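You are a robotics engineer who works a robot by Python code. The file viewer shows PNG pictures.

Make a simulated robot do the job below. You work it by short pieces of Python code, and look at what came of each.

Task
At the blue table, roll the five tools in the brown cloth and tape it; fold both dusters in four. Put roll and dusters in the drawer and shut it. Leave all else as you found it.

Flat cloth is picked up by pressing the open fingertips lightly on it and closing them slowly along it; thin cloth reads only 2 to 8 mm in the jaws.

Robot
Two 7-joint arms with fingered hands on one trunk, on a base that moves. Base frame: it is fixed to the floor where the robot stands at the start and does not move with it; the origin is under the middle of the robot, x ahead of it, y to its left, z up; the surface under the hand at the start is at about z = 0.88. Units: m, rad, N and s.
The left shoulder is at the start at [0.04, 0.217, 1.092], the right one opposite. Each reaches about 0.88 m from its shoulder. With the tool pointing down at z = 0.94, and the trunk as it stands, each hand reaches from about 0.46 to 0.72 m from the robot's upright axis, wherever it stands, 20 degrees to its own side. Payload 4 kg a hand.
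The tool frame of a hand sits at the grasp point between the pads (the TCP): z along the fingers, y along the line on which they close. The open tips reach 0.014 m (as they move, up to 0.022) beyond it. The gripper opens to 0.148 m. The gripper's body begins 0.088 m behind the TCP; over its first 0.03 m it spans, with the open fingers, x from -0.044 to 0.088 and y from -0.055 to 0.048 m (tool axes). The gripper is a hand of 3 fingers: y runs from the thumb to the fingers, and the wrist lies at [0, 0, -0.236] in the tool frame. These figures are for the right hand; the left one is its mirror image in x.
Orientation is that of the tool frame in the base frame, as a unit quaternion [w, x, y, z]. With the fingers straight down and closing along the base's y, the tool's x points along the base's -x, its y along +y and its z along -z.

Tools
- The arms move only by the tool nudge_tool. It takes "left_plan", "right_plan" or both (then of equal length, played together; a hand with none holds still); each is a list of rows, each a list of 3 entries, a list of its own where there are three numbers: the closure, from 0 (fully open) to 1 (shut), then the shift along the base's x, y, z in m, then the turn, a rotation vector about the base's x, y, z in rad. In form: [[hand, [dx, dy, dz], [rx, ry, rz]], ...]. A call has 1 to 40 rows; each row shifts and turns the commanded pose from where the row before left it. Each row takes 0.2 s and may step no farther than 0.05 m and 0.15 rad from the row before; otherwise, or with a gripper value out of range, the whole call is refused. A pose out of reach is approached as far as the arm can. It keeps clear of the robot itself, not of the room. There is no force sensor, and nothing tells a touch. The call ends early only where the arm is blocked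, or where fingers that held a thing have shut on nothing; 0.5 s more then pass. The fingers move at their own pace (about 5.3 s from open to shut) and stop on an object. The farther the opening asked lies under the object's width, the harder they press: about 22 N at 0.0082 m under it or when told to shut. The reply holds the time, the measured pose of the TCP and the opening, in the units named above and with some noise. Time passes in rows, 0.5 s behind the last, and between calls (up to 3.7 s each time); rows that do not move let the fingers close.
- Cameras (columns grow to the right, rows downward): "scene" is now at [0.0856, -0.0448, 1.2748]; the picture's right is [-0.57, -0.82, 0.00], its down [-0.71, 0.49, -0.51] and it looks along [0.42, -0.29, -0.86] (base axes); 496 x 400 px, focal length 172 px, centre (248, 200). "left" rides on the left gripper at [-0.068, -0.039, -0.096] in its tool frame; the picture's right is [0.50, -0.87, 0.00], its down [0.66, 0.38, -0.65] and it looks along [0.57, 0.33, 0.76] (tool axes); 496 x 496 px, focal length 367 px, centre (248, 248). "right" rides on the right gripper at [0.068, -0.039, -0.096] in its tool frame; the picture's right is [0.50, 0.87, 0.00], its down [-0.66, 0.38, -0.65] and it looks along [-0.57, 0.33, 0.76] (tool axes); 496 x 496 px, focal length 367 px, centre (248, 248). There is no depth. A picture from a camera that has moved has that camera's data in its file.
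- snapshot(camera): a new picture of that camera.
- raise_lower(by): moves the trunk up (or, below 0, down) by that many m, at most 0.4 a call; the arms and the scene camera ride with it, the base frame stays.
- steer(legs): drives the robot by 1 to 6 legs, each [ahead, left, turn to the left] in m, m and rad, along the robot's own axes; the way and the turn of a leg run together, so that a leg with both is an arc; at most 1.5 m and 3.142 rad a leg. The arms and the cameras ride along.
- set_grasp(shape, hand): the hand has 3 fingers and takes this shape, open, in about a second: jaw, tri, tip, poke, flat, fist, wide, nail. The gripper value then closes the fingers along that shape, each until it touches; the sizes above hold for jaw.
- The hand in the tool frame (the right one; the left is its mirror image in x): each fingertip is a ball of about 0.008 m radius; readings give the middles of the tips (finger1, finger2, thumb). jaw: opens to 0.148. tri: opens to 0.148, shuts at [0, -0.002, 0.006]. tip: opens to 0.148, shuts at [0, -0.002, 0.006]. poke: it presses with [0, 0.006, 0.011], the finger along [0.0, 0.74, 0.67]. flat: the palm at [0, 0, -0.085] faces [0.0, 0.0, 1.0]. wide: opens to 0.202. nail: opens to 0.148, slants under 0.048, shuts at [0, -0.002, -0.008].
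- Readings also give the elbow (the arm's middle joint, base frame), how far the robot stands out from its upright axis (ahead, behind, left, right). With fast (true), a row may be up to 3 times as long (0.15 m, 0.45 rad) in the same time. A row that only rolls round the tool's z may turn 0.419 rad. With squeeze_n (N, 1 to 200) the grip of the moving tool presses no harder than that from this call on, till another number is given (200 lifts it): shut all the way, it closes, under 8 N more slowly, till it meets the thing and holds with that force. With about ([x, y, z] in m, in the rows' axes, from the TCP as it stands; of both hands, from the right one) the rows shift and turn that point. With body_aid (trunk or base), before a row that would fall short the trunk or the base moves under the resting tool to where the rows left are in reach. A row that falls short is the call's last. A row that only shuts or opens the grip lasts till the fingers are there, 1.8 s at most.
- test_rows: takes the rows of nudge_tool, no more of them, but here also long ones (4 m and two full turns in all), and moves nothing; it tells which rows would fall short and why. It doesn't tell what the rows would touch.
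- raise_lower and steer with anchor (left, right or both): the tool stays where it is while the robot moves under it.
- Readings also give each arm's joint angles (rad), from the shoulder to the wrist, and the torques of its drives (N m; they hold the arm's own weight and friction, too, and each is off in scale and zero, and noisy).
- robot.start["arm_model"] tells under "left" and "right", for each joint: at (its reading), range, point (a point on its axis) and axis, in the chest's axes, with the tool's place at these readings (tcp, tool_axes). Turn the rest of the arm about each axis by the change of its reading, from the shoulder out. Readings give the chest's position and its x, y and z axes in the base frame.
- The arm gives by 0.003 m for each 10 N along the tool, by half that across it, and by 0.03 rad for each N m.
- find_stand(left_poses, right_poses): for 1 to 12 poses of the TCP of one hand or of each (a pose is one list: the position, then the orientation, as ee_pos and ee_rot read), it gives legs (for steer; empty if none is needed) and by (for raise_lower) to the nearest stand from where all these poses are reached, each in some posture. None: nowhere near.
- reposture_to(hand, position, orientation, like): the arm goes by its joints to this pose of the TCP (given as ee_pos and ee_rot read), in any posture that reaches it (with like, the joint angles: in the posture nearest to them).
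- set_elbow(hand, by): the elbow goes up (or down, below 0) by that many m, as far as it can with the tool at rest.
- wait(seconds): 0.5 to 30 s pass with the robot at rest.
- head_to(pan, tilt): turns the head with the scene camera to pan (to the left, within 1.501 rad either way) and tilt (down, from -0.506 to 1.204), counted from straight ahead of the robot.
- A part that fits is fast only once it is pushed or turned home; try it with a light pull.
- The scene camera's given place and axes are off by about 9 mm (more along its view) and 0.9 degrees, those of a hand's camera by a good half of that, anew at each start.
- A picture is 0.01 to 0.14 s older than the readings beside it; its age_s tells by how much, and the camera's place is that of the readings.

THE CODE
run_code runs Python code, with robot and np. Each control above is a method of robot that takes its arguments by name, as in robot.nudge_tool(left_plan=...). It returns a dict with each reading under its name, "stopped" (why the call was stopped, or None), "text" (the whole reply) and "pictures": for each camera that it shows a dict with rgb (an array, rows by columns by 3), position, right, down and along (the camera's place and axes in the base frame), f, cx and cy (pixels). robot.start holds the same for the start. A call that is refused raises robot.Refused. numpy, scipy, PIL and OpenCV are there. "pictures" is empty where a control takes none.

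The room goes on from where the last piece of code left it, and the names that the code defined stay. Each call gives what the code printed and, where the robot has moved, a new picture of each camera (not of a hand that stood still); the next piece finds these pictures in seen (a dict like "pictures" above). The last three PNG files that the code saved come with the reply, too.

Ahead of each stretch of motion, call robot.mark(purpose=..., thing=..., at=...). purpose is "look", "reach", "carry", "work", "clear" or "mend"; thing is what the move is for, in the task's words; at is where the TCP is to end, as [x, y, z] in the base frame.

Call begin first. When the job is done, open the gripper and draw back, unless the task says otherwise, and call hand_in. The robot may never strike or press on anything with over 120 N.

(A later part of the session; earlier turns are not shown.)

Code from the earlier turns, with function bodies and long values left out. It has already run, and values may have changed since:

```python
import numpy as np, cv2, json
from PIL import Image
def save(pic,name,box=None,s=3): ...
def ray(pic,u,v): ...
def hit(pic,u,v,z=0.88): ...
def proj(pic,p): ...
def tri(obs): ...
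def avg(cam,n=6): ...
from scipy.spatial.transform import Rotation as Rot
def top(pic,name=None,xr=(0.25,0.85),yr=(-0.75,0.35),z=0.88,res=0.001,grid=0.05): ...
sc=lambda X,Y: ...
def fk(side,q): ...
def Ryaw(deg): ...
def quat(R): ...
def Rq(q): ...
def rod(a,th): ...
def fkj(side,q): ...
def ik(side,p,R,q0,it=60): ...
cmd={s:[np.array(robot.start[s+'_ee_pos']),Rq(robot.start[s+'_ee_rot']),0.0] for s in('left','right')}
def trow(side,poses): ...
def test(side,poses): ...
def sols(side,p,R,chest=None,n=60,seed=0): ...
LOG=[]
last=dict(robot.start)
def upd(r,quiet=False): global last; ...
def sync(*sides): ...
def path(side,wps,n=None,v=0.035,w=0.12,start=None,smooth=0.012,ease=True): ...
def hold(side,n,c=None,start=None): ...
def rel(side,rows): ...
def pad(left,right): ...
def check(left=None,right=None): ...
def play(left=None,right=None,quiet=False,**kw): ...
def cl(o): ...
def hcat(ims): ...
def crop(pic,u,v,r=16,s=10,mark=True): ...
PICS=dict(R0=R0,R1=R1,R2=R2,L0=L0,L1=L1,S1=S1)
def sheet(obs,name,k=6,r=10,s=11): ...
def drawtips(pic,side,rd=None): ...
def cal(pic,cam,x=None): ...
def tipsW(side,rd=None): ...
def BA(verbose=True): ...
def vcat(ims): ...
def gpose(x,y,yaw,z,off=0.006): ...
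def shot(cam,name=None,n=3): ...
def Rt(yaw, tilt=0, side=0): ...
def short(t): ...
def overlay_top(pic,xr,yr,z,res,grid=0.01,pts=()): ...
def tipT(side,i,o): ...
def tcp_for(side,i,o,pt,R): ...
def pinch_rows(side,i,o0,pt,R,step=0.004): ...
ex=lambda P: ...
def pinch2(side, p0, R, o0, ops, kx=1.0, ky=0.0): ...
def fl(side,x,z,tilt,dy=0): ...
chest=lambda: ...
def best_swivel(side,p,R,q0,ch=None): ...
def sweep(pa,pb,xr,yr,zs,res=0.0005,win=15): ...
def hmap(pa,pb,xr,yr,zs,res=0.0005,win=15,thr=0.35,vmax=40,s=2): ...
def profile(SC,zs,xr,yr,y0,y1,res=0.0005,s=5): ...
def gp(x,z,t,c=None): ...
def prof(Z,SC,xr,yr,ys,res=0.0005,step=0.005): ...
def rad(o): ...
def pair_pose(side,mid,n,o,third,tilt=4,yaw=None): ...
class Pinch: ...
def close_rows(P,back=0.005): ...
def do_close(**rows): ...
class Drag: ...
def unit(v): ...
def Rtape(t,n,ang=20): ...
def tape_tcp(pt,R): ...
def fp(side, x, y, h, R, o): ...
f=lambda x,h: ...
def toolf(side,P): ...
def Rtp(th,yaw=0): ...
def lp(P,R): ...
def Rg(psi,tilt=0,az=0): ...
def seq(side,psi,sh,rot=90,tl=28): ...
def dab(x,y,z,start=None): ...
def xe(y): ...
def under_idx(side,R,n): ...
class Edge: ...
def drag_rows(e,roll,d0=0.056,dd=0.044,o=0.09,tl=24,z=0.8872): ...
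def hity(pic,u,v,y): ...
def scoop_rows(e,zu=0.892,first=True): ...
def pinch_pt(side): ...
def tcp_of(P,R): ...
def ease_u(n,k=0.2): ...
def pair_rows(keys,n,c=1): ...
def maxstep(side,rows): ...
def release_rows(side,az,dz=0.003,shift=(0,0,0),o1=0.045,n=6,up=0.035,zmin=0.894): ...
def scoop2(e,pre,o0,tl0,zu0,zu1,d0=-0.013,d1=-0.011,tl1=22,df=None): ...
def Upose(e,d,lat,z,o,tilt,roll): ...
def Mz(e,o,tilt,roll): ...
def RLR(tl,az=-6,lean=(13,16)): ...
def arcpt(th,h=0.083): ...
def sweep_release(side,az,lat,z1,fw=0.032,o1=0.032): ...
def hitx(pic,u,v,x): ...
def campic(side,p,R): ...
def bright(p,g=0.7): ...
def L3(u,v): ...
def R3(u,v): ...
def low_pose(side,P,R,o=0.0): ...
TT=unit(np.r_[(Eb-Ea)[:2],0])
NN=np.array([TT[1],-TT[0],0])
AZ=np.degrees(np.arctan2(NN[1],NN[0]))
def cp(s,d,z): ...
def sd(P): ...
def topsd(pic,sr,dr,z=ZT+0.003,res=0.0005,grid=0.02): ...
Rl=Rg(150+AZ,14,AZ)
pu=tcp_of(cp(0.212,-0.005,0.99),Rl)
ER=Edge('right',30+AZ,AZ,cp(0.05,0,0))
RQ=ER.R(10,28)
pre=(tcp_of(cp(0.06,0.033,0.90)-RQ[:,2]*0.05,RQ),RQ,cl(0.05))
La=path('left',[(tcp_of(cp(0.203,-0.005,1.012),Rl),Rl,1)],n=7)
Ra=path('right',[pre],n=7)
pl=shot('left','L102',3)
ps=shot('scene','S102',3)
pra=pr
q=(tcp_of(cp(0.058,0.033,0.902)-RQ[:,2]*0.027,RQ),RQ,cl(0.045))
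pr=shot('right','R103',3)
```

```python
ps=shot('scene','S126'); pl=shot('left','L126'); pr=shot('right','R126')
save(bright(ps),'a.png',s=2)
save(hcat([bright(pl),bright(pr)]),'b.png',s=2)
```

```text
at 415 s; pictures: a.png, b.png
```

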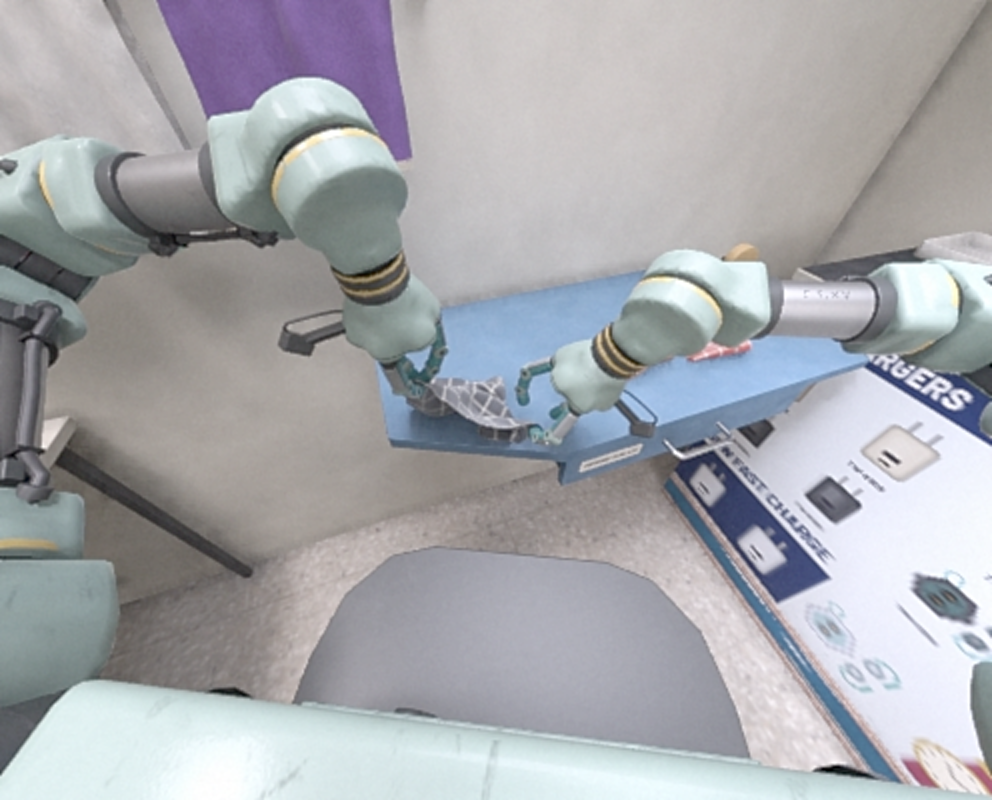

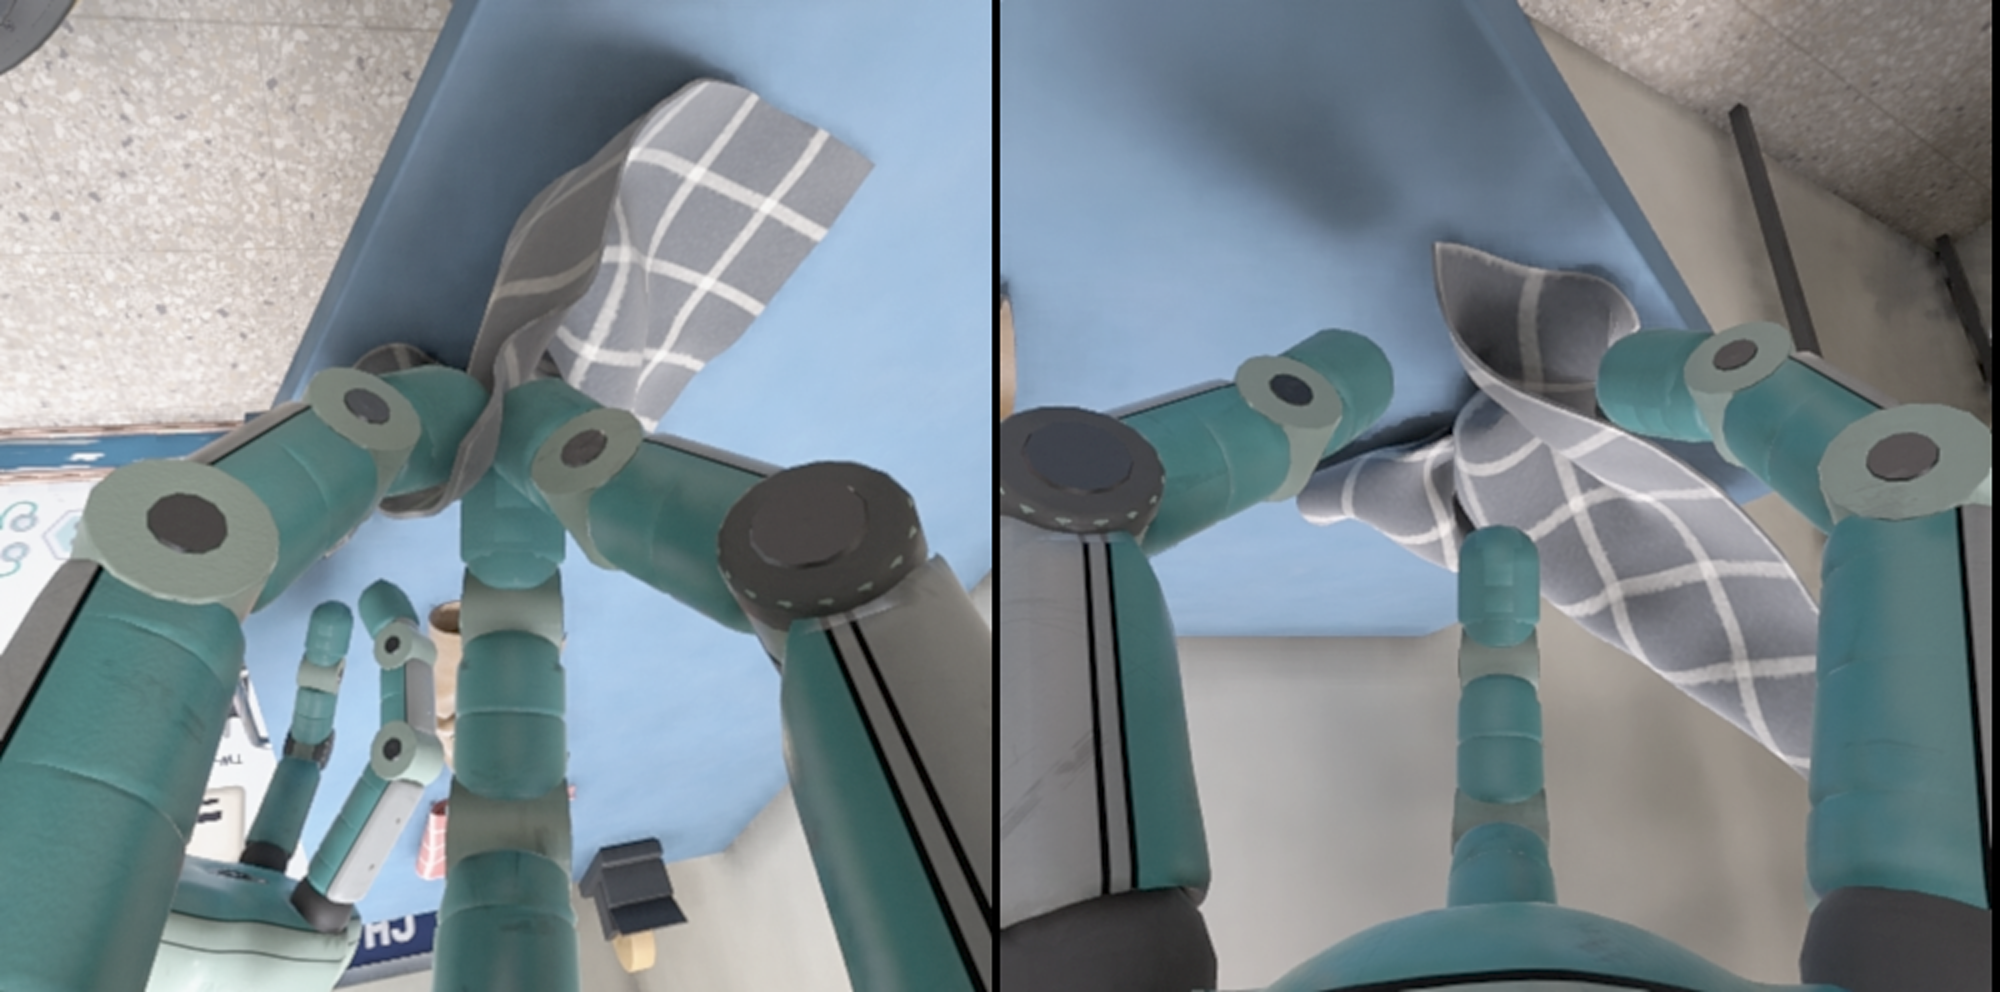

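```python
def px(u,v): return (170+u/5,60+v/5)
pr3=cal(PICS['R103'],'right'); pr2=cal(PICS['R102'],'right')
pts={'C1':((240,215),(237,305)),'low1':((472,288),(490,372)),'up1':((360,535),(380,655)),'up2':((660,658),(690,775)),'cross':((468,560),(485,667))}
for k,(a,b) in pts.items():
    P,e=tri([(pr2,*px(*a)),(pr3,*px(*b))]); print(k,sd(P),e)
print([sd(t) for t in tipsW('right')], last['right_opening'])
print(sd(pinch_pt('right')),sd(pinch_pt('left')))
print(sd(pr['position']),sd(pr2['position']))
for tgt in [cp(0.055,0.031,0.899)]:
    p=tcp_of(tgt,RQ)
    for o in (0.045,0.03,0.015,0.0):
        print(o,[sd(p+RQ@tipT('right',i,o)) for i in range(3)])
im=cv2.resize(bright(pr)[60:330,130:400],None,fx=4,fy=4,interpolation=cv2.INTER_CUBIC)
for o,c in ((0.045,(255,0,0)),(0.02,(255,255,0)),(0,(0,255,0))):
    for i in range(3):
        Q=p+RQ@tipT('right',i,o); u,v=proj(pr,Q); r_=367*0.008/np.dot(Q-pr['position'],pr['along'])
        cv2.circle(im,(int((u-130)*4),int((v-60)*4)),int(r_*4),c,1)
Image.fromarray(im).save('a.png')
save(bright(ps),'b.png',box=(180,160,310,250),s=8)
```

```text
C1 [0.0357 0.0284 0.8866] [[0.1, 0.0], [-0.1, -0.0]]
low1 [0.0645 0.02   0.8792] [[-0.0, 0.0], [0.0, -0.0]]
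up1 [0.0499 0.0274 0.9118] [[1.0, -0.2], [-1.1, 0.2]]
up2 [0.0855 0.0148 0.9135] [[-0.5, 0.1], [0.5, -0.1]]
cross [0.0737 0.0285 0.9023] [[-0.1, 0.0], [0.1, -0.0]]
[array([ 0.0491, -0.0032,  0.9229]), array([0.0677, 0.0405, 0.9427]), array([0.0216, 0.0416, 0.9182])] 0.0461
[0.0455 0.0283 0.9255] [ 0.203 -0.005  1.012]
[-0.0634 -0.0319  0.9833] [-0.0722 -0.036   1.0008]
0.045 [array([0.057 , 0.0008, 0.8952]), array([0.0766, 0.0458, 0.9146]), array([0.03  , 0.0458, 0.8898])]
0.03 [array([0.0564, 0.0082, 0.8963]), array([0.0712, 0.0422, 0.911 ]), array([0.036 , 0.0422, 0.8923])]
0.015 [array([0.0558, 0.0156, 0.8975]), array([0.0658, 0.0385, 0.9074]), array([0.0421, 0.0385, 0.8948])]
0.0 [array([0.0552, 0.0229, 0.8986]), array([0.0603, 0.0348, 0.9037]), array([0.0481, 0.0348, 0.8972])]
at 415 s; pictures: a.png, b.png
```

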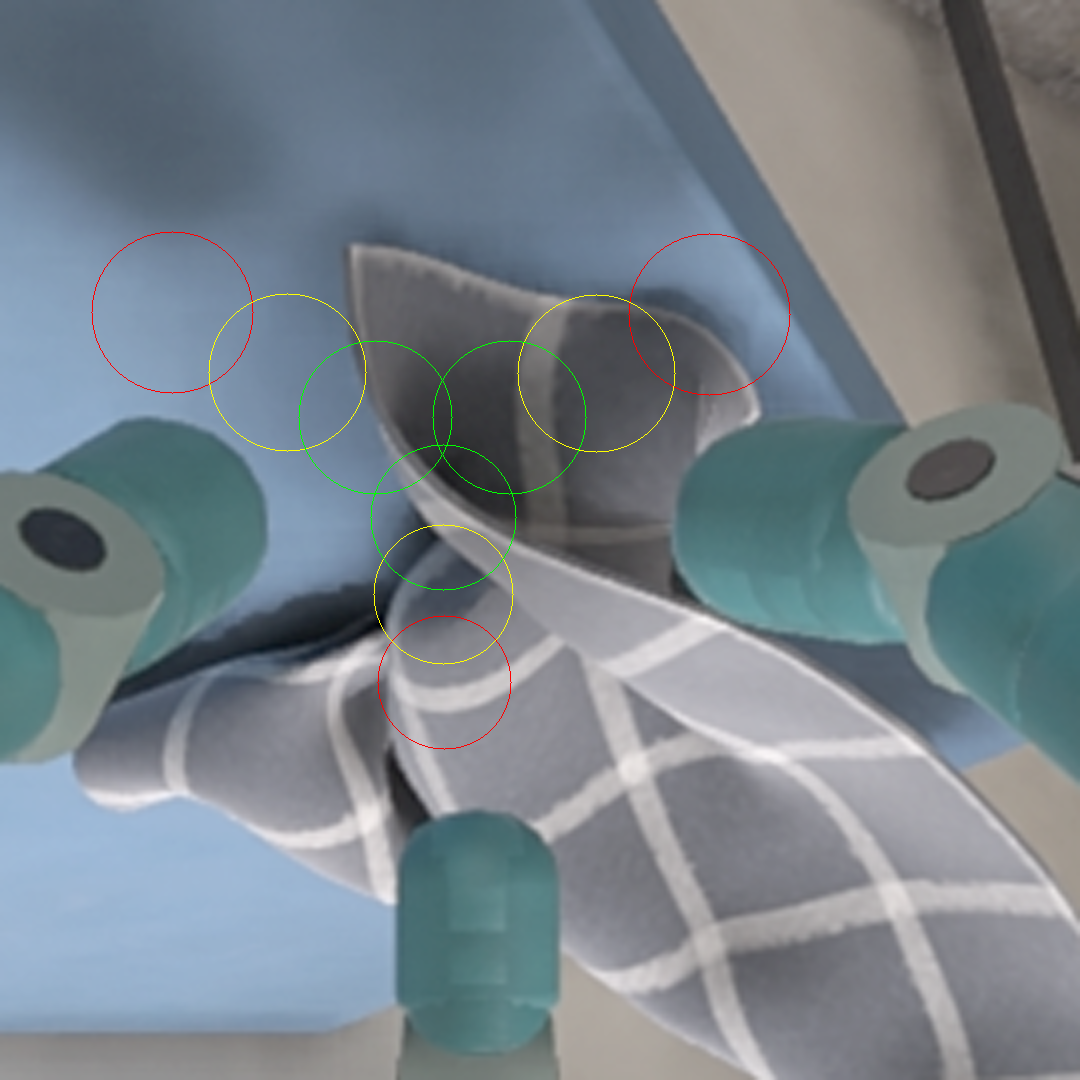

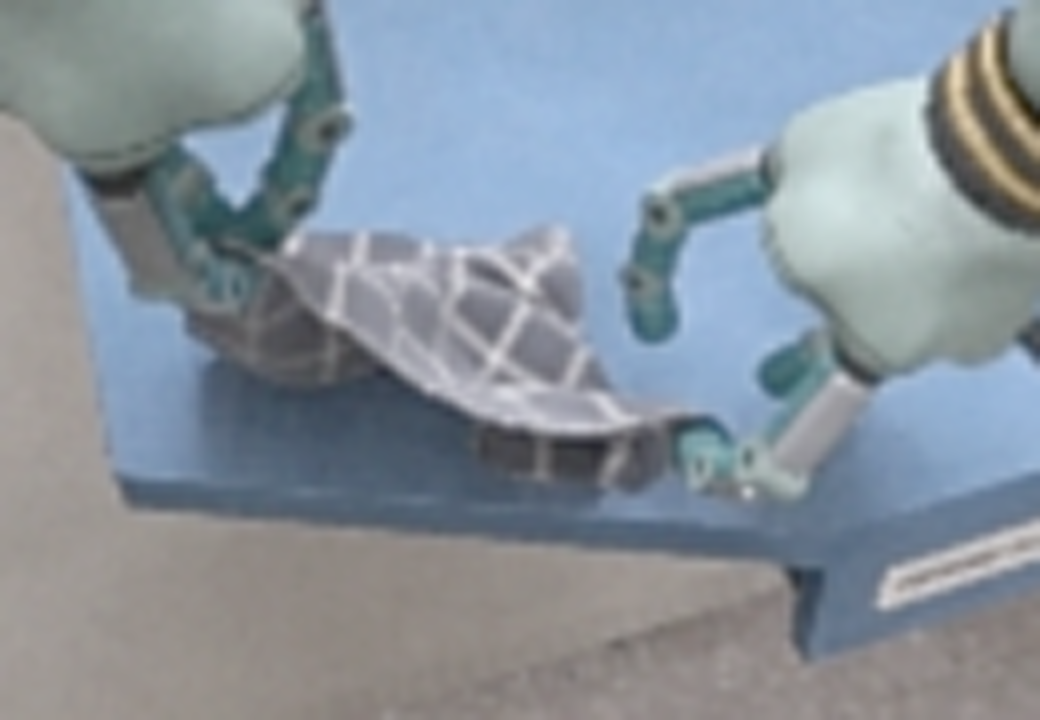

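```python
tgt=cp(0.056,0.029,0.8985)
p=tcp_of(tgt,RQ)
rows=path('right',[(p,RQ,cl(0.036))],n=6)
rows=[(a,b,cl(0.045-0.009*(k+1)/6)) for k,(a,b,c) in enumerate(rows)]
rows+=[(p,RQ,cl(o)) for o in (0.031,0.026,0.021)]
print(check(None,rows))
robot.mark(purpose='reach',thing='grey duster',at=p.tolist())
play(None,rows)
pr=shot('right','R127'); ps=shot('scene','S127')
save(bright(pr),'a.png',box=(130,60,400,330),s=4)
save(bright(ps),'b.png',box=(180,160,310,250),s=8)
print([sd(t) for t in tipsW('right')])
```

```text
every row is in reach
right fingertips at the last pose, as now bent (base frame): [[0.346, 0.049, 0.896], [0.394, 0.045, 0.916], [0.373, 0.004, 0.89]]
t=417.7 stopped: None | base [-0.0226, 0.2424, -0.468] chest [-0.0167, 0.2395, 1.0987]
  left [0.4091 0.1777 1.0183] err mm [-0.2 -0.2 -0.5] rot [-0.2  0.2  0. ] open 0.0 q [ 1.92  0.65 -1.44  2.2  -2.09  2.06  1.91]
     tips [[0.4024, 0.181, 1.0081], [0.4124, 0.1696, 1.0112], [0.4156, 0.18, 1.0117]] tau [17.33, -2.02, 4.2, -3.01, -0.24, -0.15, -0.02]
  right [0.369  0.0312 0.9054] err mm [-1.2  2.4  0.8] rot [-0.1  0.2  0.3] open 0.0198 q [ 1.68  0.59 -1.66  2.14 -2.04  1.2   2.38]
     tips [[0.357, 0.0427, 0.8969], [0.3842, 0.0408, 0.9083], [0.3719, 0.0164, 0.8941]] tau [16.62, 0.02, 7.81, -0.36, -0.06, -0.29, 0.04]
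[array([0.059 , 0.0097, 0.8969]), array([0.0699, 0.0346, 0.9083]), array([0.0426, 0.035 , 0.8941])]
at 418 s; pictures: scene, right, a.png, b.png
```

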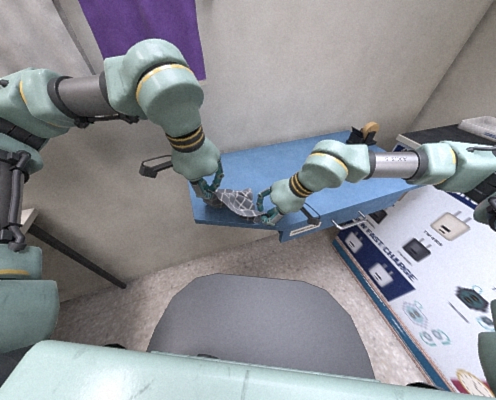

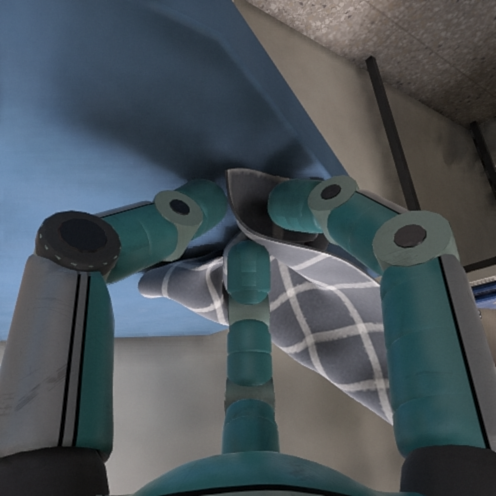

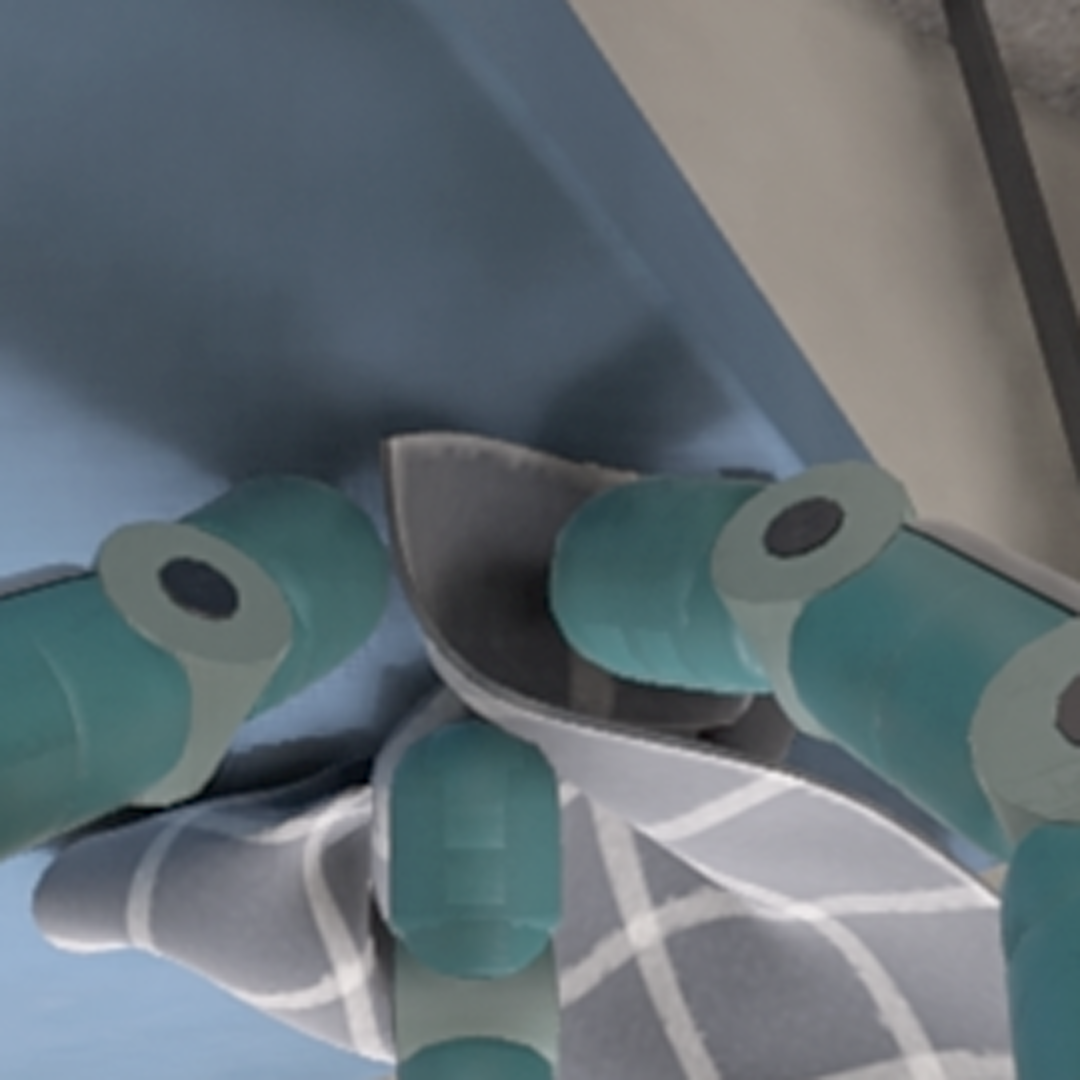

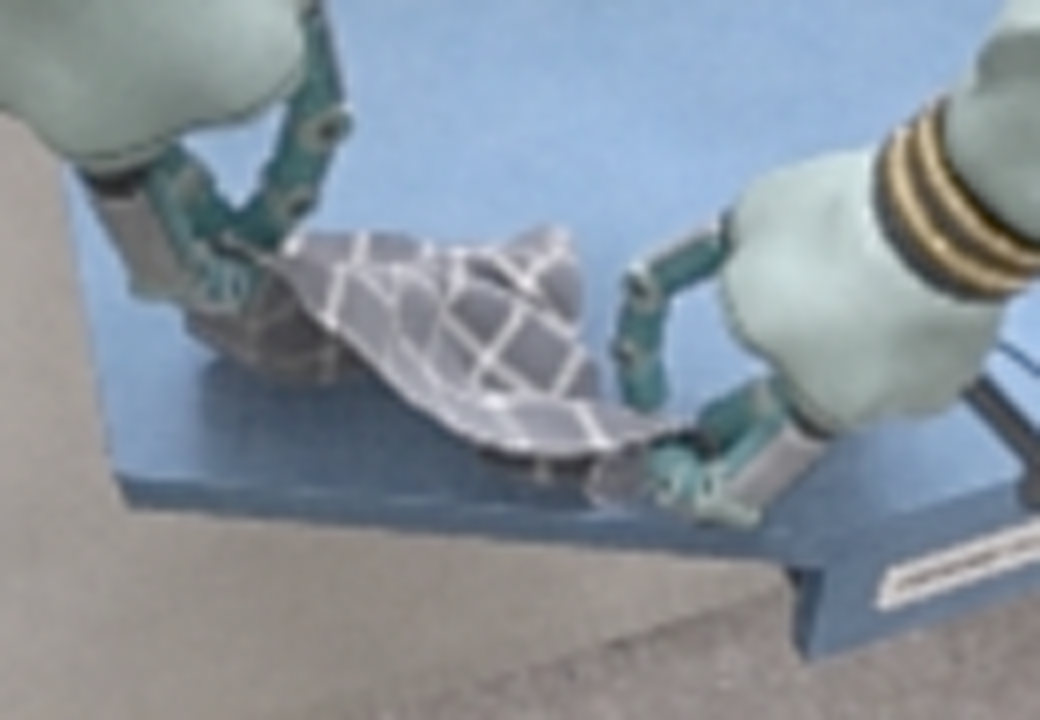

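```python
p2=tcp_of(cp(0.056,0.027,0.8965),RQ)
rows=[(p+(p2-p)*0.5,RQ,cl(0.016)),(p2,RQ,cl(0.012))]+[(p2,RQ,1)]*3
robot.mark(purpose='reach',thing='grey duster',at=p2.tolist())
play(None,rows,squeeze_n=15)
pr=shot('right','R128'); ps=shot('scene','S128')
save(bright(pr),'a.png',box=(130,60,400,330),s=4)
save(bright(ps),'b.png',box=(180,160,310,250),s=8)
print([sd(t) for t in tipsW('right')])
```

```text
t=419.5 stopped: None | base [-0.0226, 0.2424, -0.468] chest [-0.0167, 0.2395, 1.0987]
  left [0.4091 0.1776 1.0183] err mm [-0.2 -0.3 -0.5] rot [-0.2  0.2  0. ] open 0.0 q [ 1.91  0.65 -1.44  2.2  -2.09  2.06  1.91]
     tips [[0.4024, 0.1809, 1.0081], [0.4124, 0.1695, 1.0112], [0.4156, 0.1799, 1.0117]] tau [17.78, -1.75, 3.9, -3.38, -0.21, -0.09, 0.0]
  right [0.3672 0.0318 0.9032] err mm [-1.2  2.1  0.6] rot [-0.1  0.2  0.3] open 0.014 q [ 1.68  0.59 -1.66  2.15 -2.05  1.2   2.38]
     tips [[0.3607, 0.0367, 0.9005], [0.3744, 0.0356, 0.9051], [0.3698, 0.0235, 0.8965]] tau [16.68, -0.26, 7.74, -0.4, -0.1, -0.28, 0.03]
[array([0.0554, 0.0157, 0.9005]), array([0.0608, 0.0284, 0.9051]), array([0.0479, 0.0299, 0.8965])]
at 420 s; pictures: scene, right, a.png, b.png
```

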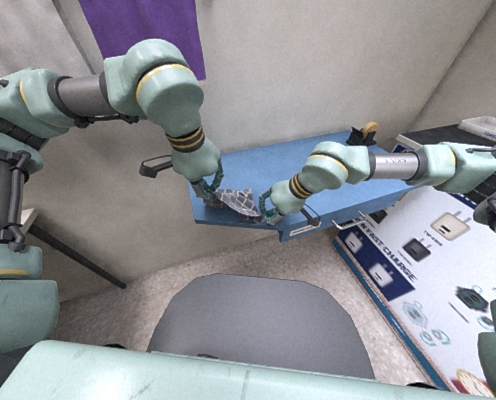

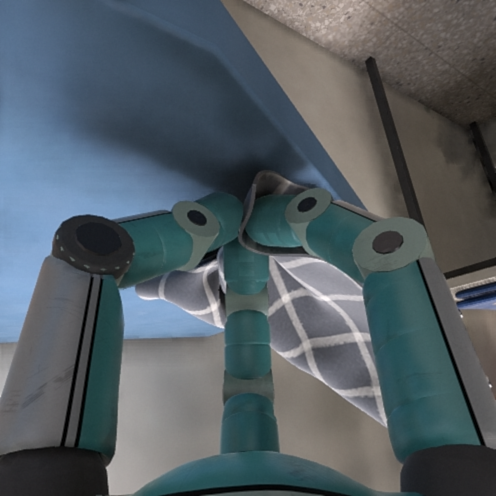

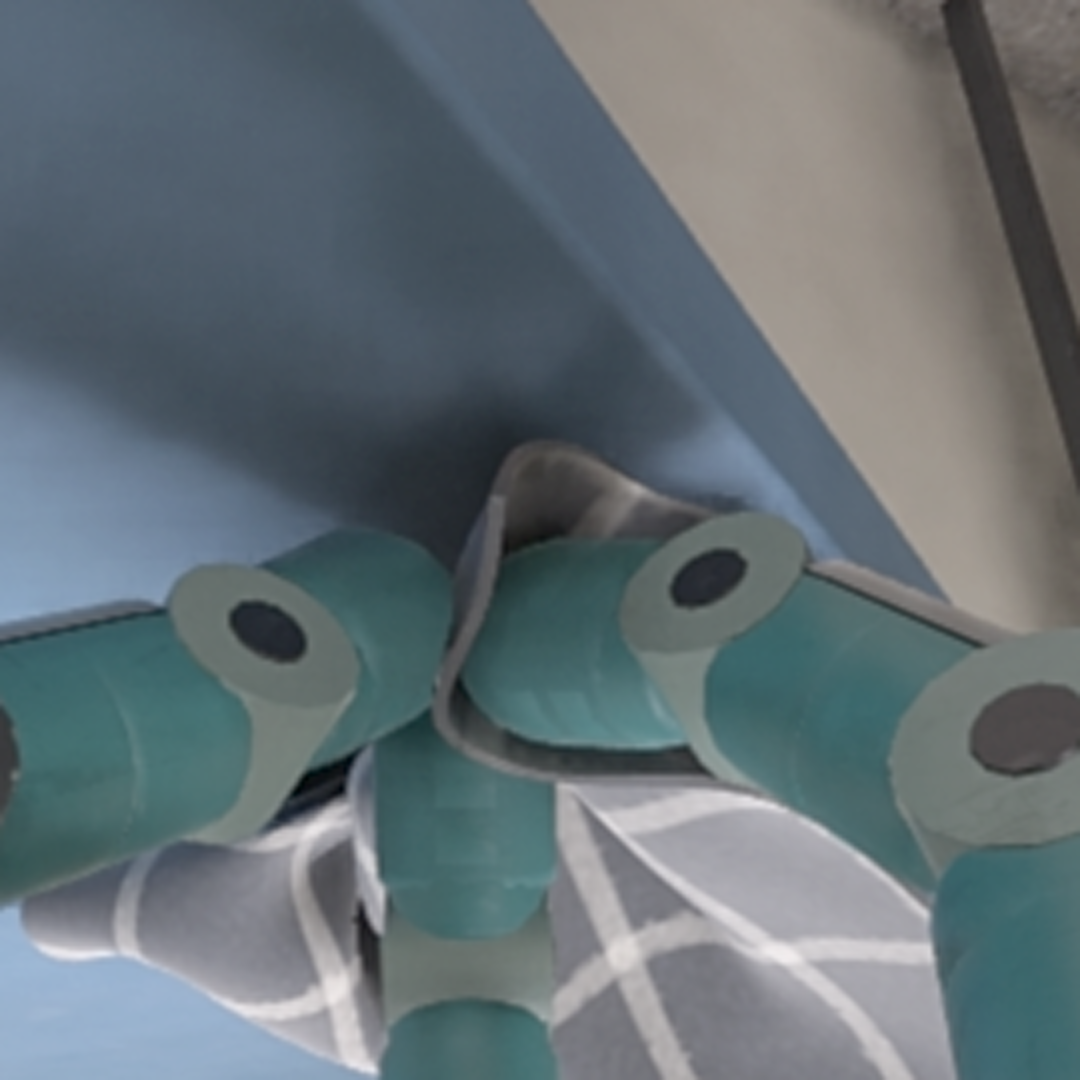

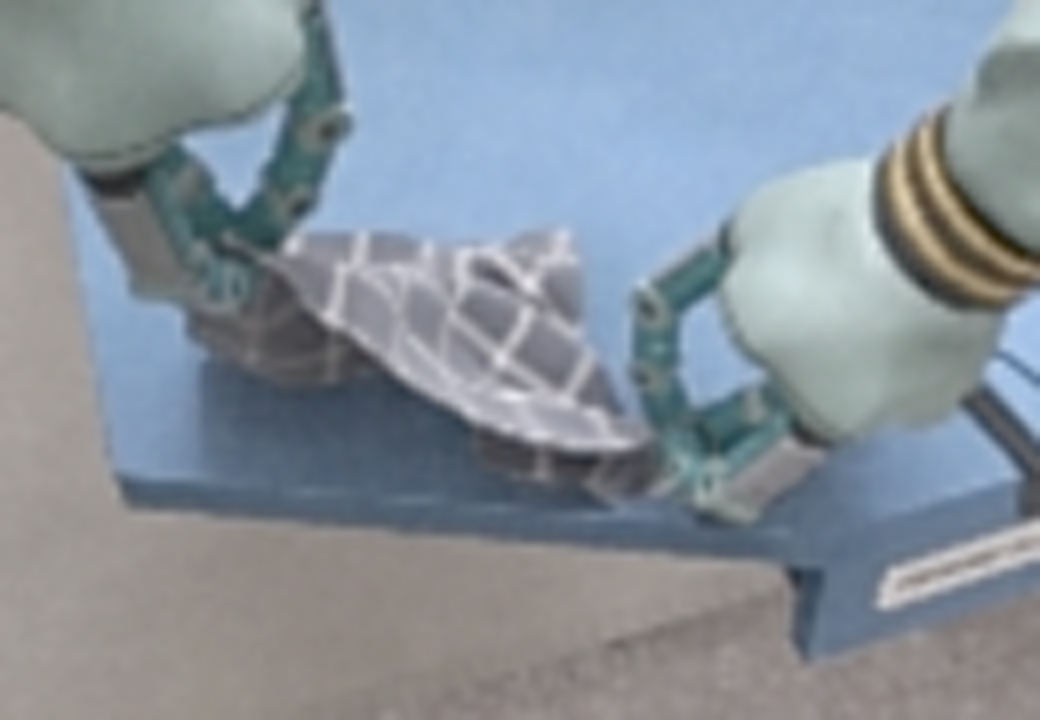

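```python
import linecache
ks=[k for k in linecache.cache if k.startswith('<')]
print(len(ks),ks[:3],ks[-3:])
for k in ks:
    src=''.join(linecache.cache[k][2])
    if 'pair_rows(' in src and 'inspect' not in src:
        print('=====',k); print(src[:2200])
```

```text
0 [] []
at 420 s; pictures: none, as the robot has not moved
```

```python
print(pair_rows.__code__.co_filename, path.__code__.co_filename)
import os
d_=os.path.dirname(pair_rows.__code__.co_filename)
print(len(LOG))
for j,r in enumerate(LOG):
    if r['clock']>215 and 'left_ee_pos' in r:
        Rl_=Rq(r['left_ee_rot']);Rr_=Rq(r['right_ee_rot'])
        a=np.array(r['left_ee_pos'])+Rl_@[0,0,0.007]; b=np.array(r['right_ee_pos'])+Rr_@[0,0,0.007]
        print(j,'%.0f'%r['clock'],np.round(r['robot x, y, heading'],2),'L',a.round(3),r['left_opening'],Rl_[:,2].round(2),'%.0f'%np.degrees(np.arctan2(Rl_[1,1],Rl_[0,1])),'R',b.round(3),r['right_opening'],Rr_[:,2].round(2),'%.0f'%np.degrees(np.arctan2(Rr_[1,1],Rr_[0,1])))
```

```text
1.019] 0.0346 [ 0.32 -0.61 -0.73] 88
73 234 [-0.08 -0.17  0.  ] L [ 0.465 -0.157  0.91 ] 0.0486 [ 0.24  0.02 -0.97] -176 R [ 0.617 -0.511  0.993] 0.0306 [ 0.33 -0.58 -0.74] 88
74 237 [-0.08 -0.17  0.  ] L [ 0.465 -0.157  0.91 ] 0.049 [ 0.24  0.02 -0.97] -176 R [ 0.617 -0.512  0.993] 0.0 [ 0.33 -0.58 -0.74] 88
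75 240 [-0.08 -0.17  0.  ] L [ 0.465 -0.157  0.91 ] 0.0486 [ 0.24  0.02 -0.97] -176 R [ 0.617 -0.542  1.039] 0.0 [ 0.35 -0.04 -0.93] 88
76 246 [-0.08 -0.17  0.  ] L [ 0.525 -0.161  0.962] 0.0 [-0.1  -0.2  -0.97] 179 R [ 0.442 -0.164  0.956] 0.0 [ 0.64  0.39 -0.67] -176
77 247 [-0.08 -0.17  0.  ] L [ 0.525 -0.161  0.962] 0.0 [-0.1  -0.2  -0.97] 179 R [ 0.446 -0.166  0.928] 0.0 [ 0.64  0.39 -0.67] -176
78 250 [-0.08 -0.17  0.  ] L [ 0.488 -0.154  0.901] 0.0 [-0.34 -0.05 -0.94] -177 R [ 0.446 -0.166  0.928] 0.0 [ 0.64  0.39 -0.67] -176
79 251 [-0.08 -0.17  0.  ] L [ 0.487 -0.154  0.899] 0.0 [-0.34 -0.05 -0.94] -177 R [ 0.446 -0.166  0.928] 0.0 [ 0.64  0.39 -0.67] -176
80 251 [-0.08 -0.17  0.  ] L [ 0.487 -0.154  0.899] 0.0 [-0.34 -0.05 -0.94] -177 R [ 0.446 -0.166  0.928] 0.0 [ 0.64  0.39 -0.67] -176
81 253 [-0.08 -0.17  0.  ] L [ 0.487 -0.154  0.899] 0.0 [-0.34 -0.05 -0.94] -177 R [ 0.411 -0.185  0.958] 0.0299 [ 0.64  0.39 -0.66] -176
82 257 [-0.08 -0.17  0.  ] L [ 0.467 -0.16   0.903] 0.0 [-0.13 -0.03 -0.99] -168 R [ 0.372 -0.417  0.955] 0.0713 [ 0.47  0.   -0.88] -117
83 258 [-0.08 -0.17  0.  ] L [ 0.452 -0.163  0.903] 0.0 [-0.13 -0.03 -0.99] -168 R [ 0.372 -0.417  0.955] 0.0713 [ 0.47  0.   -0.88] -117
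84 261 [-0.08 -0.17  0.  ] L [ 0.438 -0.167  0.902] 0.0 [-0.14 -0.03 -0.99] -168 R [ 0.372 -0.417  0.955] 0.0713 [ 0.47  0.   -0.88] -117
85 262 [-0.08 -0.17  0.  ] L [ 0.438 -0.168  0.901] 0.0 [-0.13 -0.03 -0.99] -168 R [ 0.372 -0.417  0.955] 0.0713 [ 0.47  0.   -0.88] -117
86 264 [-0.08 -0.17  0.  ] L [ 0.426 -0.186  0.948] 0.0709 [ 0.09 -0.   -1.  ] -155 R [ 0.373 -0.417  0.955] 0.0713 [ 0.47  0.   -0.88] -117
87 266 [-0.08 -0.17  0.  ] L [ 0.373 -0.214  0.959] 0.0709 [ 0.47  0.   -0.88] -117 R [ 0.373 -0.417  0.955] 0.0713 [ 0.47  0.   -0.88] -117
88 268 [-0.12 -0.33 -0.  ] L [ 0.333 -0.372  0.959] 0.0709 [ 0.47  0.   -0.88] -117 R [ 0.332 -0.575  0.955] 0.0713 [ 0.47 -0.   -0.88] -117
89 269 [-0.12 -0.33 -0.  ] L [ 0.333 -0.373  0.959] 0.0709 [ 0.47  0.   -0.88] -117 R [ 0.332 -0.576  0.955] 0.0713 [ 0.47 -0.   -0.88] -117
90 271 [-0.12 -0.33 -0.  ] L [ 0.334 -0.373  0.879] 0.0904 [ 0.41  0.03 -0.91] -118 R [ 0.329 -0.579  0.878] 0.0893 [ 0.41 -0.03 -0.91] -118
91 273 [-0.12 -0.33 -0.  ] L [ 0.291 -0.373  0.878] 0.0911 [ 0.41  0.03 -0.91] -118 R [ 0.287 -0.579  0.878] 0.0882 [ 0.41 -0.03 -0.91] -118
92 276 [-0.12 -0.33 -0.  ] L [ 0.315 -0.373  0.886] 0.0378 [ 0.43 -0.   -0.9 ] -117 R [ 0.311 -0.578  0.886] 0.04 [ 0.44  0.   -0.9 ] -117
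93 278 [-0.12 -0.33 -0.  ] L [ 0.301 -0.373  0.893] 0.0 [ 0.37 -0.   -0.93] -118 R [ 0.296 -0.578  0.893] 0.0 [ 0.37  0.   -0.93] -118
94 284 [-0.12 -0.33 -0.  ] L [ 0.503 -0.355  1.135] 0.0 [ 0.17 -0.11 -0.98] 149 R [ 0.298 -0.35   1.135] 0.0 [-0.   -0.09 -1.  ] 149
95 295 [-0.12 -0.33 -0.  ] L [ 0.499 -0.508  0.987] 0.0 [ 0.26 -0.19 -0.95] 149 R [ 0.295 -0.503  0.987] 0.0 [-0.   -0.09 -1.  ] 149
96 306 [-0.12 -0.33 -0.  ] L [ 0.486 -0.374  0.899] 0.0 [ 0.08 -0.3  -0.95] 151 R [ 0.282 -0.379  0.899] 0.0 [ 0.   -0.14 -0.99] 150
97 309 [-0.12 -0.33 -0.  ] L [ 0.504 -0.367  0.891] 0.0 [ 0.04 -0.47 -0.88] 153 R [ 0.301 -0.356  0.907] 0.0 [ 0.   -0.14 -0.99] 150
98 312 [-0.12 -0.33 -0.  ] L [ 0.504 -0.349  0.943] 0.0558 [ 0.04 -0.47 -0.88] 153 R [ 0.301 -0.333  0.932] 0.0547 [ 0.   -0.14 -0.99] 150
99 316 [-0.12 -0.33 -0.  ] L [ 0.299 -0.262  0.913] 0.0796 [ 0.37 -0.01 -0.93] -120 R [ 0.299 -0.424  0.893] 0.09 [ 0.4  -0.02 -0.92] 116
100 318 [-0.12 -0.33 -0.  ] L [ 0.299 -0.262  0.913] 0.0796 [ 0.37 -0.01 -0.93] -120 R [ 0.314 -0.426  0.885] 0.0904 [ 0.4  -0.02 -0.91] 116
101 322 [-0.12 -0.33 -0.  ] L [ 0.299 -0.262  0.913] 0.0796 [ 0.37 -0.01 -0.93] -120 R [ 0.318 -0.422  0.89 ] 0.0414 [ 0.46 -0.02 -0.89] 115
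102 325 [-0.12 -0.33 -0.  ] L [ 0.3   -0.262  0.913] 0.0796 [ 0.37 -0.01 -0.93] -120 R [ 0.302 -0.422  0.9  ] 0.0 [ 0.44 -0.01 -0.9 ] 115
103 336 [-0.12 -0.33 -0.  ] L [ 0.316 -0.338  0.892] 0.0382 [ 0.51 -0.19 -0.84] -117 R [ 0.302 -0.423  0.901] 0.0 [ 0.42  0.27 -0.87] 115
104 339 [-0.12 -0.33 -0.  ] L [ 0.307 -0.343  0.898] 0.0 [ 0.4  -0.21 -0.89] -119 R [ 0.302 -0.422  0.901] 0.0 [ 0.42  0.27 -0.87] 115
105 342 [-0.12 -0.33 -0.  ] L [ 0.455 -0.36   0.97 ] 0.0 [ 0.02 -0.23 -0.97] -127 R [ 0.447 -0.439  0.97 ] 0.0 [ 0.07  0.27 -0.96] 115
106 345 [-0.12 -0.33 -0.  ] L [ 0.499 -0.365  0.904] 0.0 [-0.08 -0.21 -0.97] -128 R [ 0.487 -0.444  0.903] 0.0 [-0.02  0.28 -0.96] 114
107 346 [-0.12 -0.33 -0.  ] L [ 0.492 -0.363  0.904] 0.0 [-0.08 -0.21 -0.97] -128 R [ 0.47  -0.442  0.905] 0.0 [-0.02  0.28 -0.96] 114
108 349 [-0.12 -0.33 -0.  ] L [ 0.543 -0.353  0.952] 0.031 [ 0.1  -0.24 -0.97] -130 R [ 0.519 -0.462  0.955] 0.0328 [ 0.16  0.26 -0.95] 116
109 352 [-0.12 -0.33 -0.  ] L [ 0.45  -0.219  1.013] 0.0691 [-0.01 -0.   -1.  ] 180 R [ 0.44  -0.46   1.012] 0.0698 [-0. -0. -1.] 180
110 354 [-0.12 -0.33 -0.  ] L [ 0.45  -0.22   1.013] 0.0691 [-0.01 -0.   -1.  ] 180 R [ 0.441 -0.46   1.013] 0.0698 [-0. -0. -1.] 180
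111 359 [-0.02  0.24 -0.47] L [0.537 0.08  1.013] 0.0691 [-0.    0.01 -1.  ] 153 R [ 0.42  -0.13   1.012] 0.0698 [-0.  0. -1.] 153
112 360 [-0.02  0.24 -0.47] L [0.537 0.082 1.013] 0.0691 [-0.  0. -1.] 153 R [ 0.42  -0.129  1.012] 0.0698 [-0. -0. -1.] 153
113 364 [-0.02  0.24 -0.47] L [0.562 0.2   0.994] 0.085 [ 0.31 -0.15 -0.94] -140 R [0.532 0.016 0.994] 0.0842 [ 0.37  0.   -0.93] 109
114 368 [-0.02  0.24 -0.47] L [0.651 0.124 0.913] 0.0 [ 0.07 -0.4  -0.91] 162 R [0.582 0.158 0.915] 0.0 [ 0.4  -0.06 -0.91] 99
115 376 [-0.02  0.24 -0.47] L [0.652 0.126 0.891] 0.0 [ 0.07 -0.4  -0.91] 162 R [0.468 0.124 0.891] 0.0 [ 0.39 -0.11 -0.91] 98
116 380 [-0.02  0.24 -0.47] L [0.439 0.185 0.89 ] 0.0 [ 0.37 -0.2  -0.91] -145 R [0.358 0.033 0.891] 0.0 [ 0.36 -0.19 -0.91] 90
117 382 [-0.02  0.24 -0.47] L [0.432 0.187 0.921] 0.0698 [ 0.36 -0.19 -0.91] -146 R [0.352 0.037 0.922] 0.0691 [ 0.36 -0.19 -0.91] 90
118 384 [-0.02  0.24 -0.47] L [0.415 0.191 0.881] 0.0706 [ 0.33 -0.14 -0.94] -146 R [0.352 0.036 0.922] 0.0691 [ 0.36 -0.19 -0.91] 90
119 388 [-0.02  0.24 -0.47] L [0.428 0.214 0.882] 0.0706 [ 0.32 -0.14 -0.94] -146 R [0.352 0.036 0.922] 0.0691 [ 0.36 -0.19 -0.91] 90
120 393 [-0.02  0.24 -0.47] L [0.417 0.184 0.894] 0.0 [ 0.33 -0.18 -0.93] -146 R [0.352 0.036 0.922] 0.0691 [ 0.36 -0.19 -0.91] 90
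121 395 [-0.02  0.24 -0.47] L [0.425 0.183 0.975] 0.0 [ 0.24 -0.13 -0.96] -147 R [0.352 0.036 0.922] 0.0691 [ 0.36 -0.19 -0.91] 90
122 400 [-0.02  0.24 -0.47] L [0.421 0.194 0.905] 0.085 [ 0.36 -0.19 -0.91] -146 R [0.352 0.036 0.922] 0.0691 [ 0.36 -0.19 -0.91] 90
123 402 [-0.02  0.24 -0.47] L [0.424 0.183 0.885] 0.1022 [ 0.44 -0.23 -0.87] -144 R [0.352 0.036 0.922] 0.0691 [ 0.36 -0.19 -0.91] 90
124 402 [-0.02  0.24 -0.47] L [0.435 0.18  0.883] 0.1152 [ 0.44 -0.29 -0.85] -143 R [0.352 0.037 0.922] 0.0691 [ 0.36 -0.19 -0.91] 90
125 406 [-0.02  0.24 -0.47] L [0.431 0.179 0.893] 0.0396 [ 0.41 -0.26 -0.87] -144 R [0.352 0.036 0.922] 0.0691 [ 0.36 -0.19 -0.91] 90
126 409 [-0.02  0.24 -0.47] L [0.417 0.186 0.899] 0.0 [ 0.37 -0.19 -0.91] -145 R [0.352 0.036 0.922] 0.0691 [ 0.36 -0.19 -0.91] 90
127 411 [-0.02  0.24 -0.47] L [0.414 0.185 0.99 ] 0.0 [ 0.21 -0.11 -0.97] -147 R [0.352 0.036 0.922] 0.0691 [ 0.36 -0.19 -0.91] 90
128 414 [-0.02  0.24 -0.47] L [0.411 0.177 1.012] 0.0 [ 0.21 -0.12 -0.97] -147 R [0.359 0.019 0.944] 0.049 [ 0.36  0.33 -0.87] 94
129 415 [-0.02  0.24 -0.47] L [0.411 0.177 1.011] 0.0 [ 0.21 -0.12 -0.97] -147 R [0.366 0.025 0.927] 0.0461 [ 0.37  0.33 -0.87] 94
130 418 [-0.02  0.24 -0.47] L [0.411 0.177 1.012] 0.0 [ 0.21 -0.12 -0.97] -147 R [0.372 0.034 0.899] 0.0198 [ 0.36  0.33 -0.87] 94
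131 420 [-0.02  0.24 -0.47] L [0.411 0.177 1.012] 0.0 [ 0.21 -0.12 -0.97] -147 R [0.37  0.034 0.897] 0.014 [ 0.36  0.33 -0.87] 94
at 420 s; pictures: none, as the robot has not moved
```

```python
def Rz_(hd,fn=0,ft=0):
    """tool y heading hd (deg, base); fingers lean fn deg toward +NN and ft deg toward +TT"""
    z=NN*np.tan(np.radians(fn))+TT*np.tan(np.radians(ft))+np.array([0,0,-1.]); z/=np.linalg.norm(z)
    ax=np.cross([0,0,-1.],z); a=np.linalg.norm(ax)
    Q=Rot.from_rotvec(ax/a*np.arcsin(a)).as_matrix() if a>1e-9 else np.eye(3)
    return Q@Ryaw(hd-90)
def desc(R): 
    z=R[:,2]; return np.round([np.degrees(np.arctan2(R[1,1],R[0,1])),np.degrees(np.arctan2(z@NN,-z[2])),np.degrees(np.arctan2(z@TT,-z[2]))],1)
print(desc(cmd['left'][1]),desc(cmd['right'][1]),last['left_joint angles'],last['right_joint angles'])
print([ (j['range']) for j in robot.start['arm_model']['right']['joints']] if 'joints' in robot.start['arm_model']['right'] else robot.start['arm_model']['right'].keys())
for j in (93,94,95,96): print(LOG[j]['left_joint angles'],LOG[j]['right_joint angles'])
for sgn in (-1,1):
  for dh in (90,60):
    s0=0.20 if sgn<0 else 0.085
    RL1=Rz_(213+sgn*dh,8 if sgn<0 else 0,sgn*6); RR1=Rz_(94+sgn*dh,0 if sgn<0 else 10,sgn*6)
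    L,R_=pair_rows([(0.4,cp(0.135,0.05,1.09),AZ+sgn*8,0.2,Rz_(213+sgn*8,10,0),Rz_(94+sgn*8,10,8)),(1,cp(s0,0.10,1.135),AZ+sgn*90,0.205,RL1,RR1)],30)
    print(sgn,dh,check(L,R_))
```

```text
[-146.9   14.     0. ] [93.8 11.3 28. ] [1.913, 0.651, -1.436, 2.201, -2.087, 2.059, 1.906] [1.676, 0.593, -1.662, 2.147, -2.046, 1.196, 2.384]
dict_keys(['at', 'range', 'point', 'axis', 'slides', 'tcp', 'tool_axes'])
[1.759, 0.105, -1.662, 2.075, -2.412, 1.906, 2.419] [2.161, 0.96, -2.192, 2.459, -2.267, 1.417, 0.063]
[2.1, -0.188, -1.831, 0.361, -1.785, 2.14, -0.703] [2.452, 0.155, -1.923, 1.487, -1.375, 1.963, 1.051]
[1.857, -0.314, -1.695, 0.634, -1.833, 1.616, -0.07] [2.3, 0.578, -2.08, 2.016, -1.569, 1.635, 1.269]
[1.686, 0.154, -1.651, 1.143, -1.777, 1.504, 0.009] [2.079, 0.213, -2.025, 1.969, -1.637, 1.478, 1.648]
-1 90 every row is in reach
left fingertips at the last pose, as now bent (base frame): [[0.597, 0.087, 1.132], [0.586, 0.076, 1.133], [0.596, 0.073, 1.135]]
right fingertips at the last pose, as now bent (base frame): [[0.414, 0.183, 1.14], [0.414, 0.169, 1.141], [0.4, 0.175, 1.141]]
-1 60 every row is in reach
left fingertips at the last pose, as now bent (base frame): [[0.592, 0.087, 1.132], [0.588, 0.073, 1.134], [0.598, 0.076, 1.135]]
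right fingertips at the last pose, as now bent (base frame): [[0.41, 0.184, 1.14], [0.417, 0.172, 1.141], [0.402, 0.17, 1.141]]
1 90 every row is in reach
left fingertips at the last pose, as now bent (base frame): [[0.354, 0.063, 1.132], [0.365, 0.074, 1.134], [0.355, 0.077, 1.134]]
right fingertips at the last pose, as now bent (base frame): [[0.534, -0.029, 1.14], [0.534, -0.015, 1.14], [0.548, -0.021, 1.142]]
1 60 every row is in reach
left fingertips at the last pose, as now bent (base frame): [[0.35, 0.066, 1.132], [0.365, 0.07, 1.133], [0.358, 0.077, 1.135]]
right fingertips at the last pose, as now bent (base frame): [[0.531, -0.026, 1.139], [0.538, -0.014, 1.141], [0.547, -0.026, 1.142]]
at 420 s; pictures: scene
```

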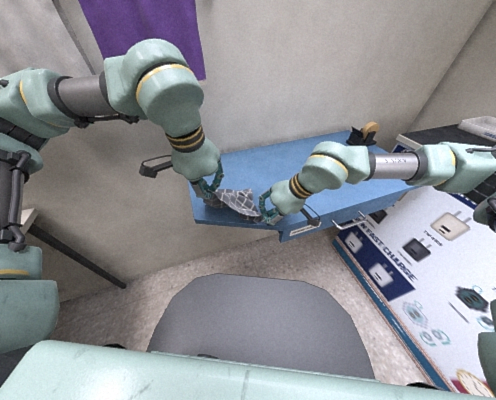

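```python
ps=shot('scene','S129')
for uv in ((205,80),(197,0),(104,58)):
    print([hitx(ps,*uv,x).round(3).tolist() for x in (0.66,0.70,0.74,0.78)])
RL1=Rz_(122.4,14,-6); RR1=Rz_(2.4,0,-5)
sH=0.203; dC=0.103
keysA=[(0.4,cp(0.135,0.045,1.085),AZ-8,0.2,Rz_(205,12,0),Rz_(86,10,10)),(1,cp(sH,dC,1.135),AZ-90,0.205,RL1,RR1)]
L,R_=pair_rows(keysA,32)
c_=campic('left',L[-1][0],L[-1][1])['position']; print(c_,proj(ps,c_), L[-1][0]-0.236*L[-1][1][:,2])
print(maxstep('left',L),maxstep('right',R_))
sv={k:list(v) for k,v in cmd.items()}
cmd['left']=list(L[-1]);cmd['right']=list(R_[-1])
L2,R2=pair_rows([(1,cp(sH-0.15,dC,0.987),AZ-90,0.205,Rz_(122.4,15,-11),RR1)],20)
cmd['left']=list(L2[-1]);cmd['right']=list(R2[-1])
L3,R3=pair_rows([(1,cp(sH-0.02,dC-0.01,0.899),AZ-90,0.205,Rz_(122.4,5,-17),Rz_(2.4,0,-12))],20)
cmd.update(sv)
print(check(L+L2+L3,R_+R2+R3))
print(robot.start['arm_model']['right']['range'])
print([sd(tcp_of(cp(0,0,0),RR1)+RR1@tipT('right',i,0.03)) for i in range(3)],[sd(tcp_of(cp(0,0,0),RL1)+RL1@tipT('left',i,0.03)) for i in range(3)])
```

```text
[[0.66, 0.102, 1.192], [0.7, 0.096, 1.184], [0.74, 0.089, 1.177], [0.78, 0.082, 1.169]]
[[0.66, 0.093, 1.339], [0.7, 0.086, 1.341], [0.74, 0.078, 1.343], [0.78, 0.071, 1.345]]
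[[0.66, 0.32, 1.25], [0.7, 0.328, 1.246], [0.74, 0.336, 1.242], [0.78, 0.345, 1.238]]
[0.6575 0.105  1.2467] [200.2438  54.7618] [0.5569 0.1285 1.3696]
(np.float64(0.014), np.float64(0.093)) (np.float64(0.018), np.float64(0.096))
right hand would fall short: row 33, 34, 35, 36 (row 33: joint 5, 6, 7 at its end (1 is at the shoulder); short by 0.021 m and 0.017 rad; the last pose is in reach with the trunk moved by 0.2 m; with body_aid the robot looks for a place from which the rows are in reach)
left fingertips at the last pose, as now bent (base frame): [[0.583, 0.074, 0.895], [0.572, 0.064, 0.898], [0.582, 0.062, 0.9]]
right fingertips at the last pose, as now bent (base frame): [[0.4, 0.172, 0.903], [0.4, 0.158, 0.906], [0.387, 0.164, 0.905]]
[[-1.15192, 2.96706], [-0.40143, 2.56563], [-2.56563, 2.56563], [0.03491, 2.51327], [-2.86234, 2.86234], [-2.86234, 2.86234], [-3.00197, 3.00197]]
[array([ 0.023, -0.   , -0.001]), array([-0.0114,  0.0199,  0.002 ]), array([-0.0114, -0.0199,  0.002 ])] [array([ 0.023 ,  0.    , -0.0014]), array([-0.0116, -0.0197, -0.0027]), array([-0.0111,  0.019 ,  0.0069])]
at 420 s; pictures: scene
```

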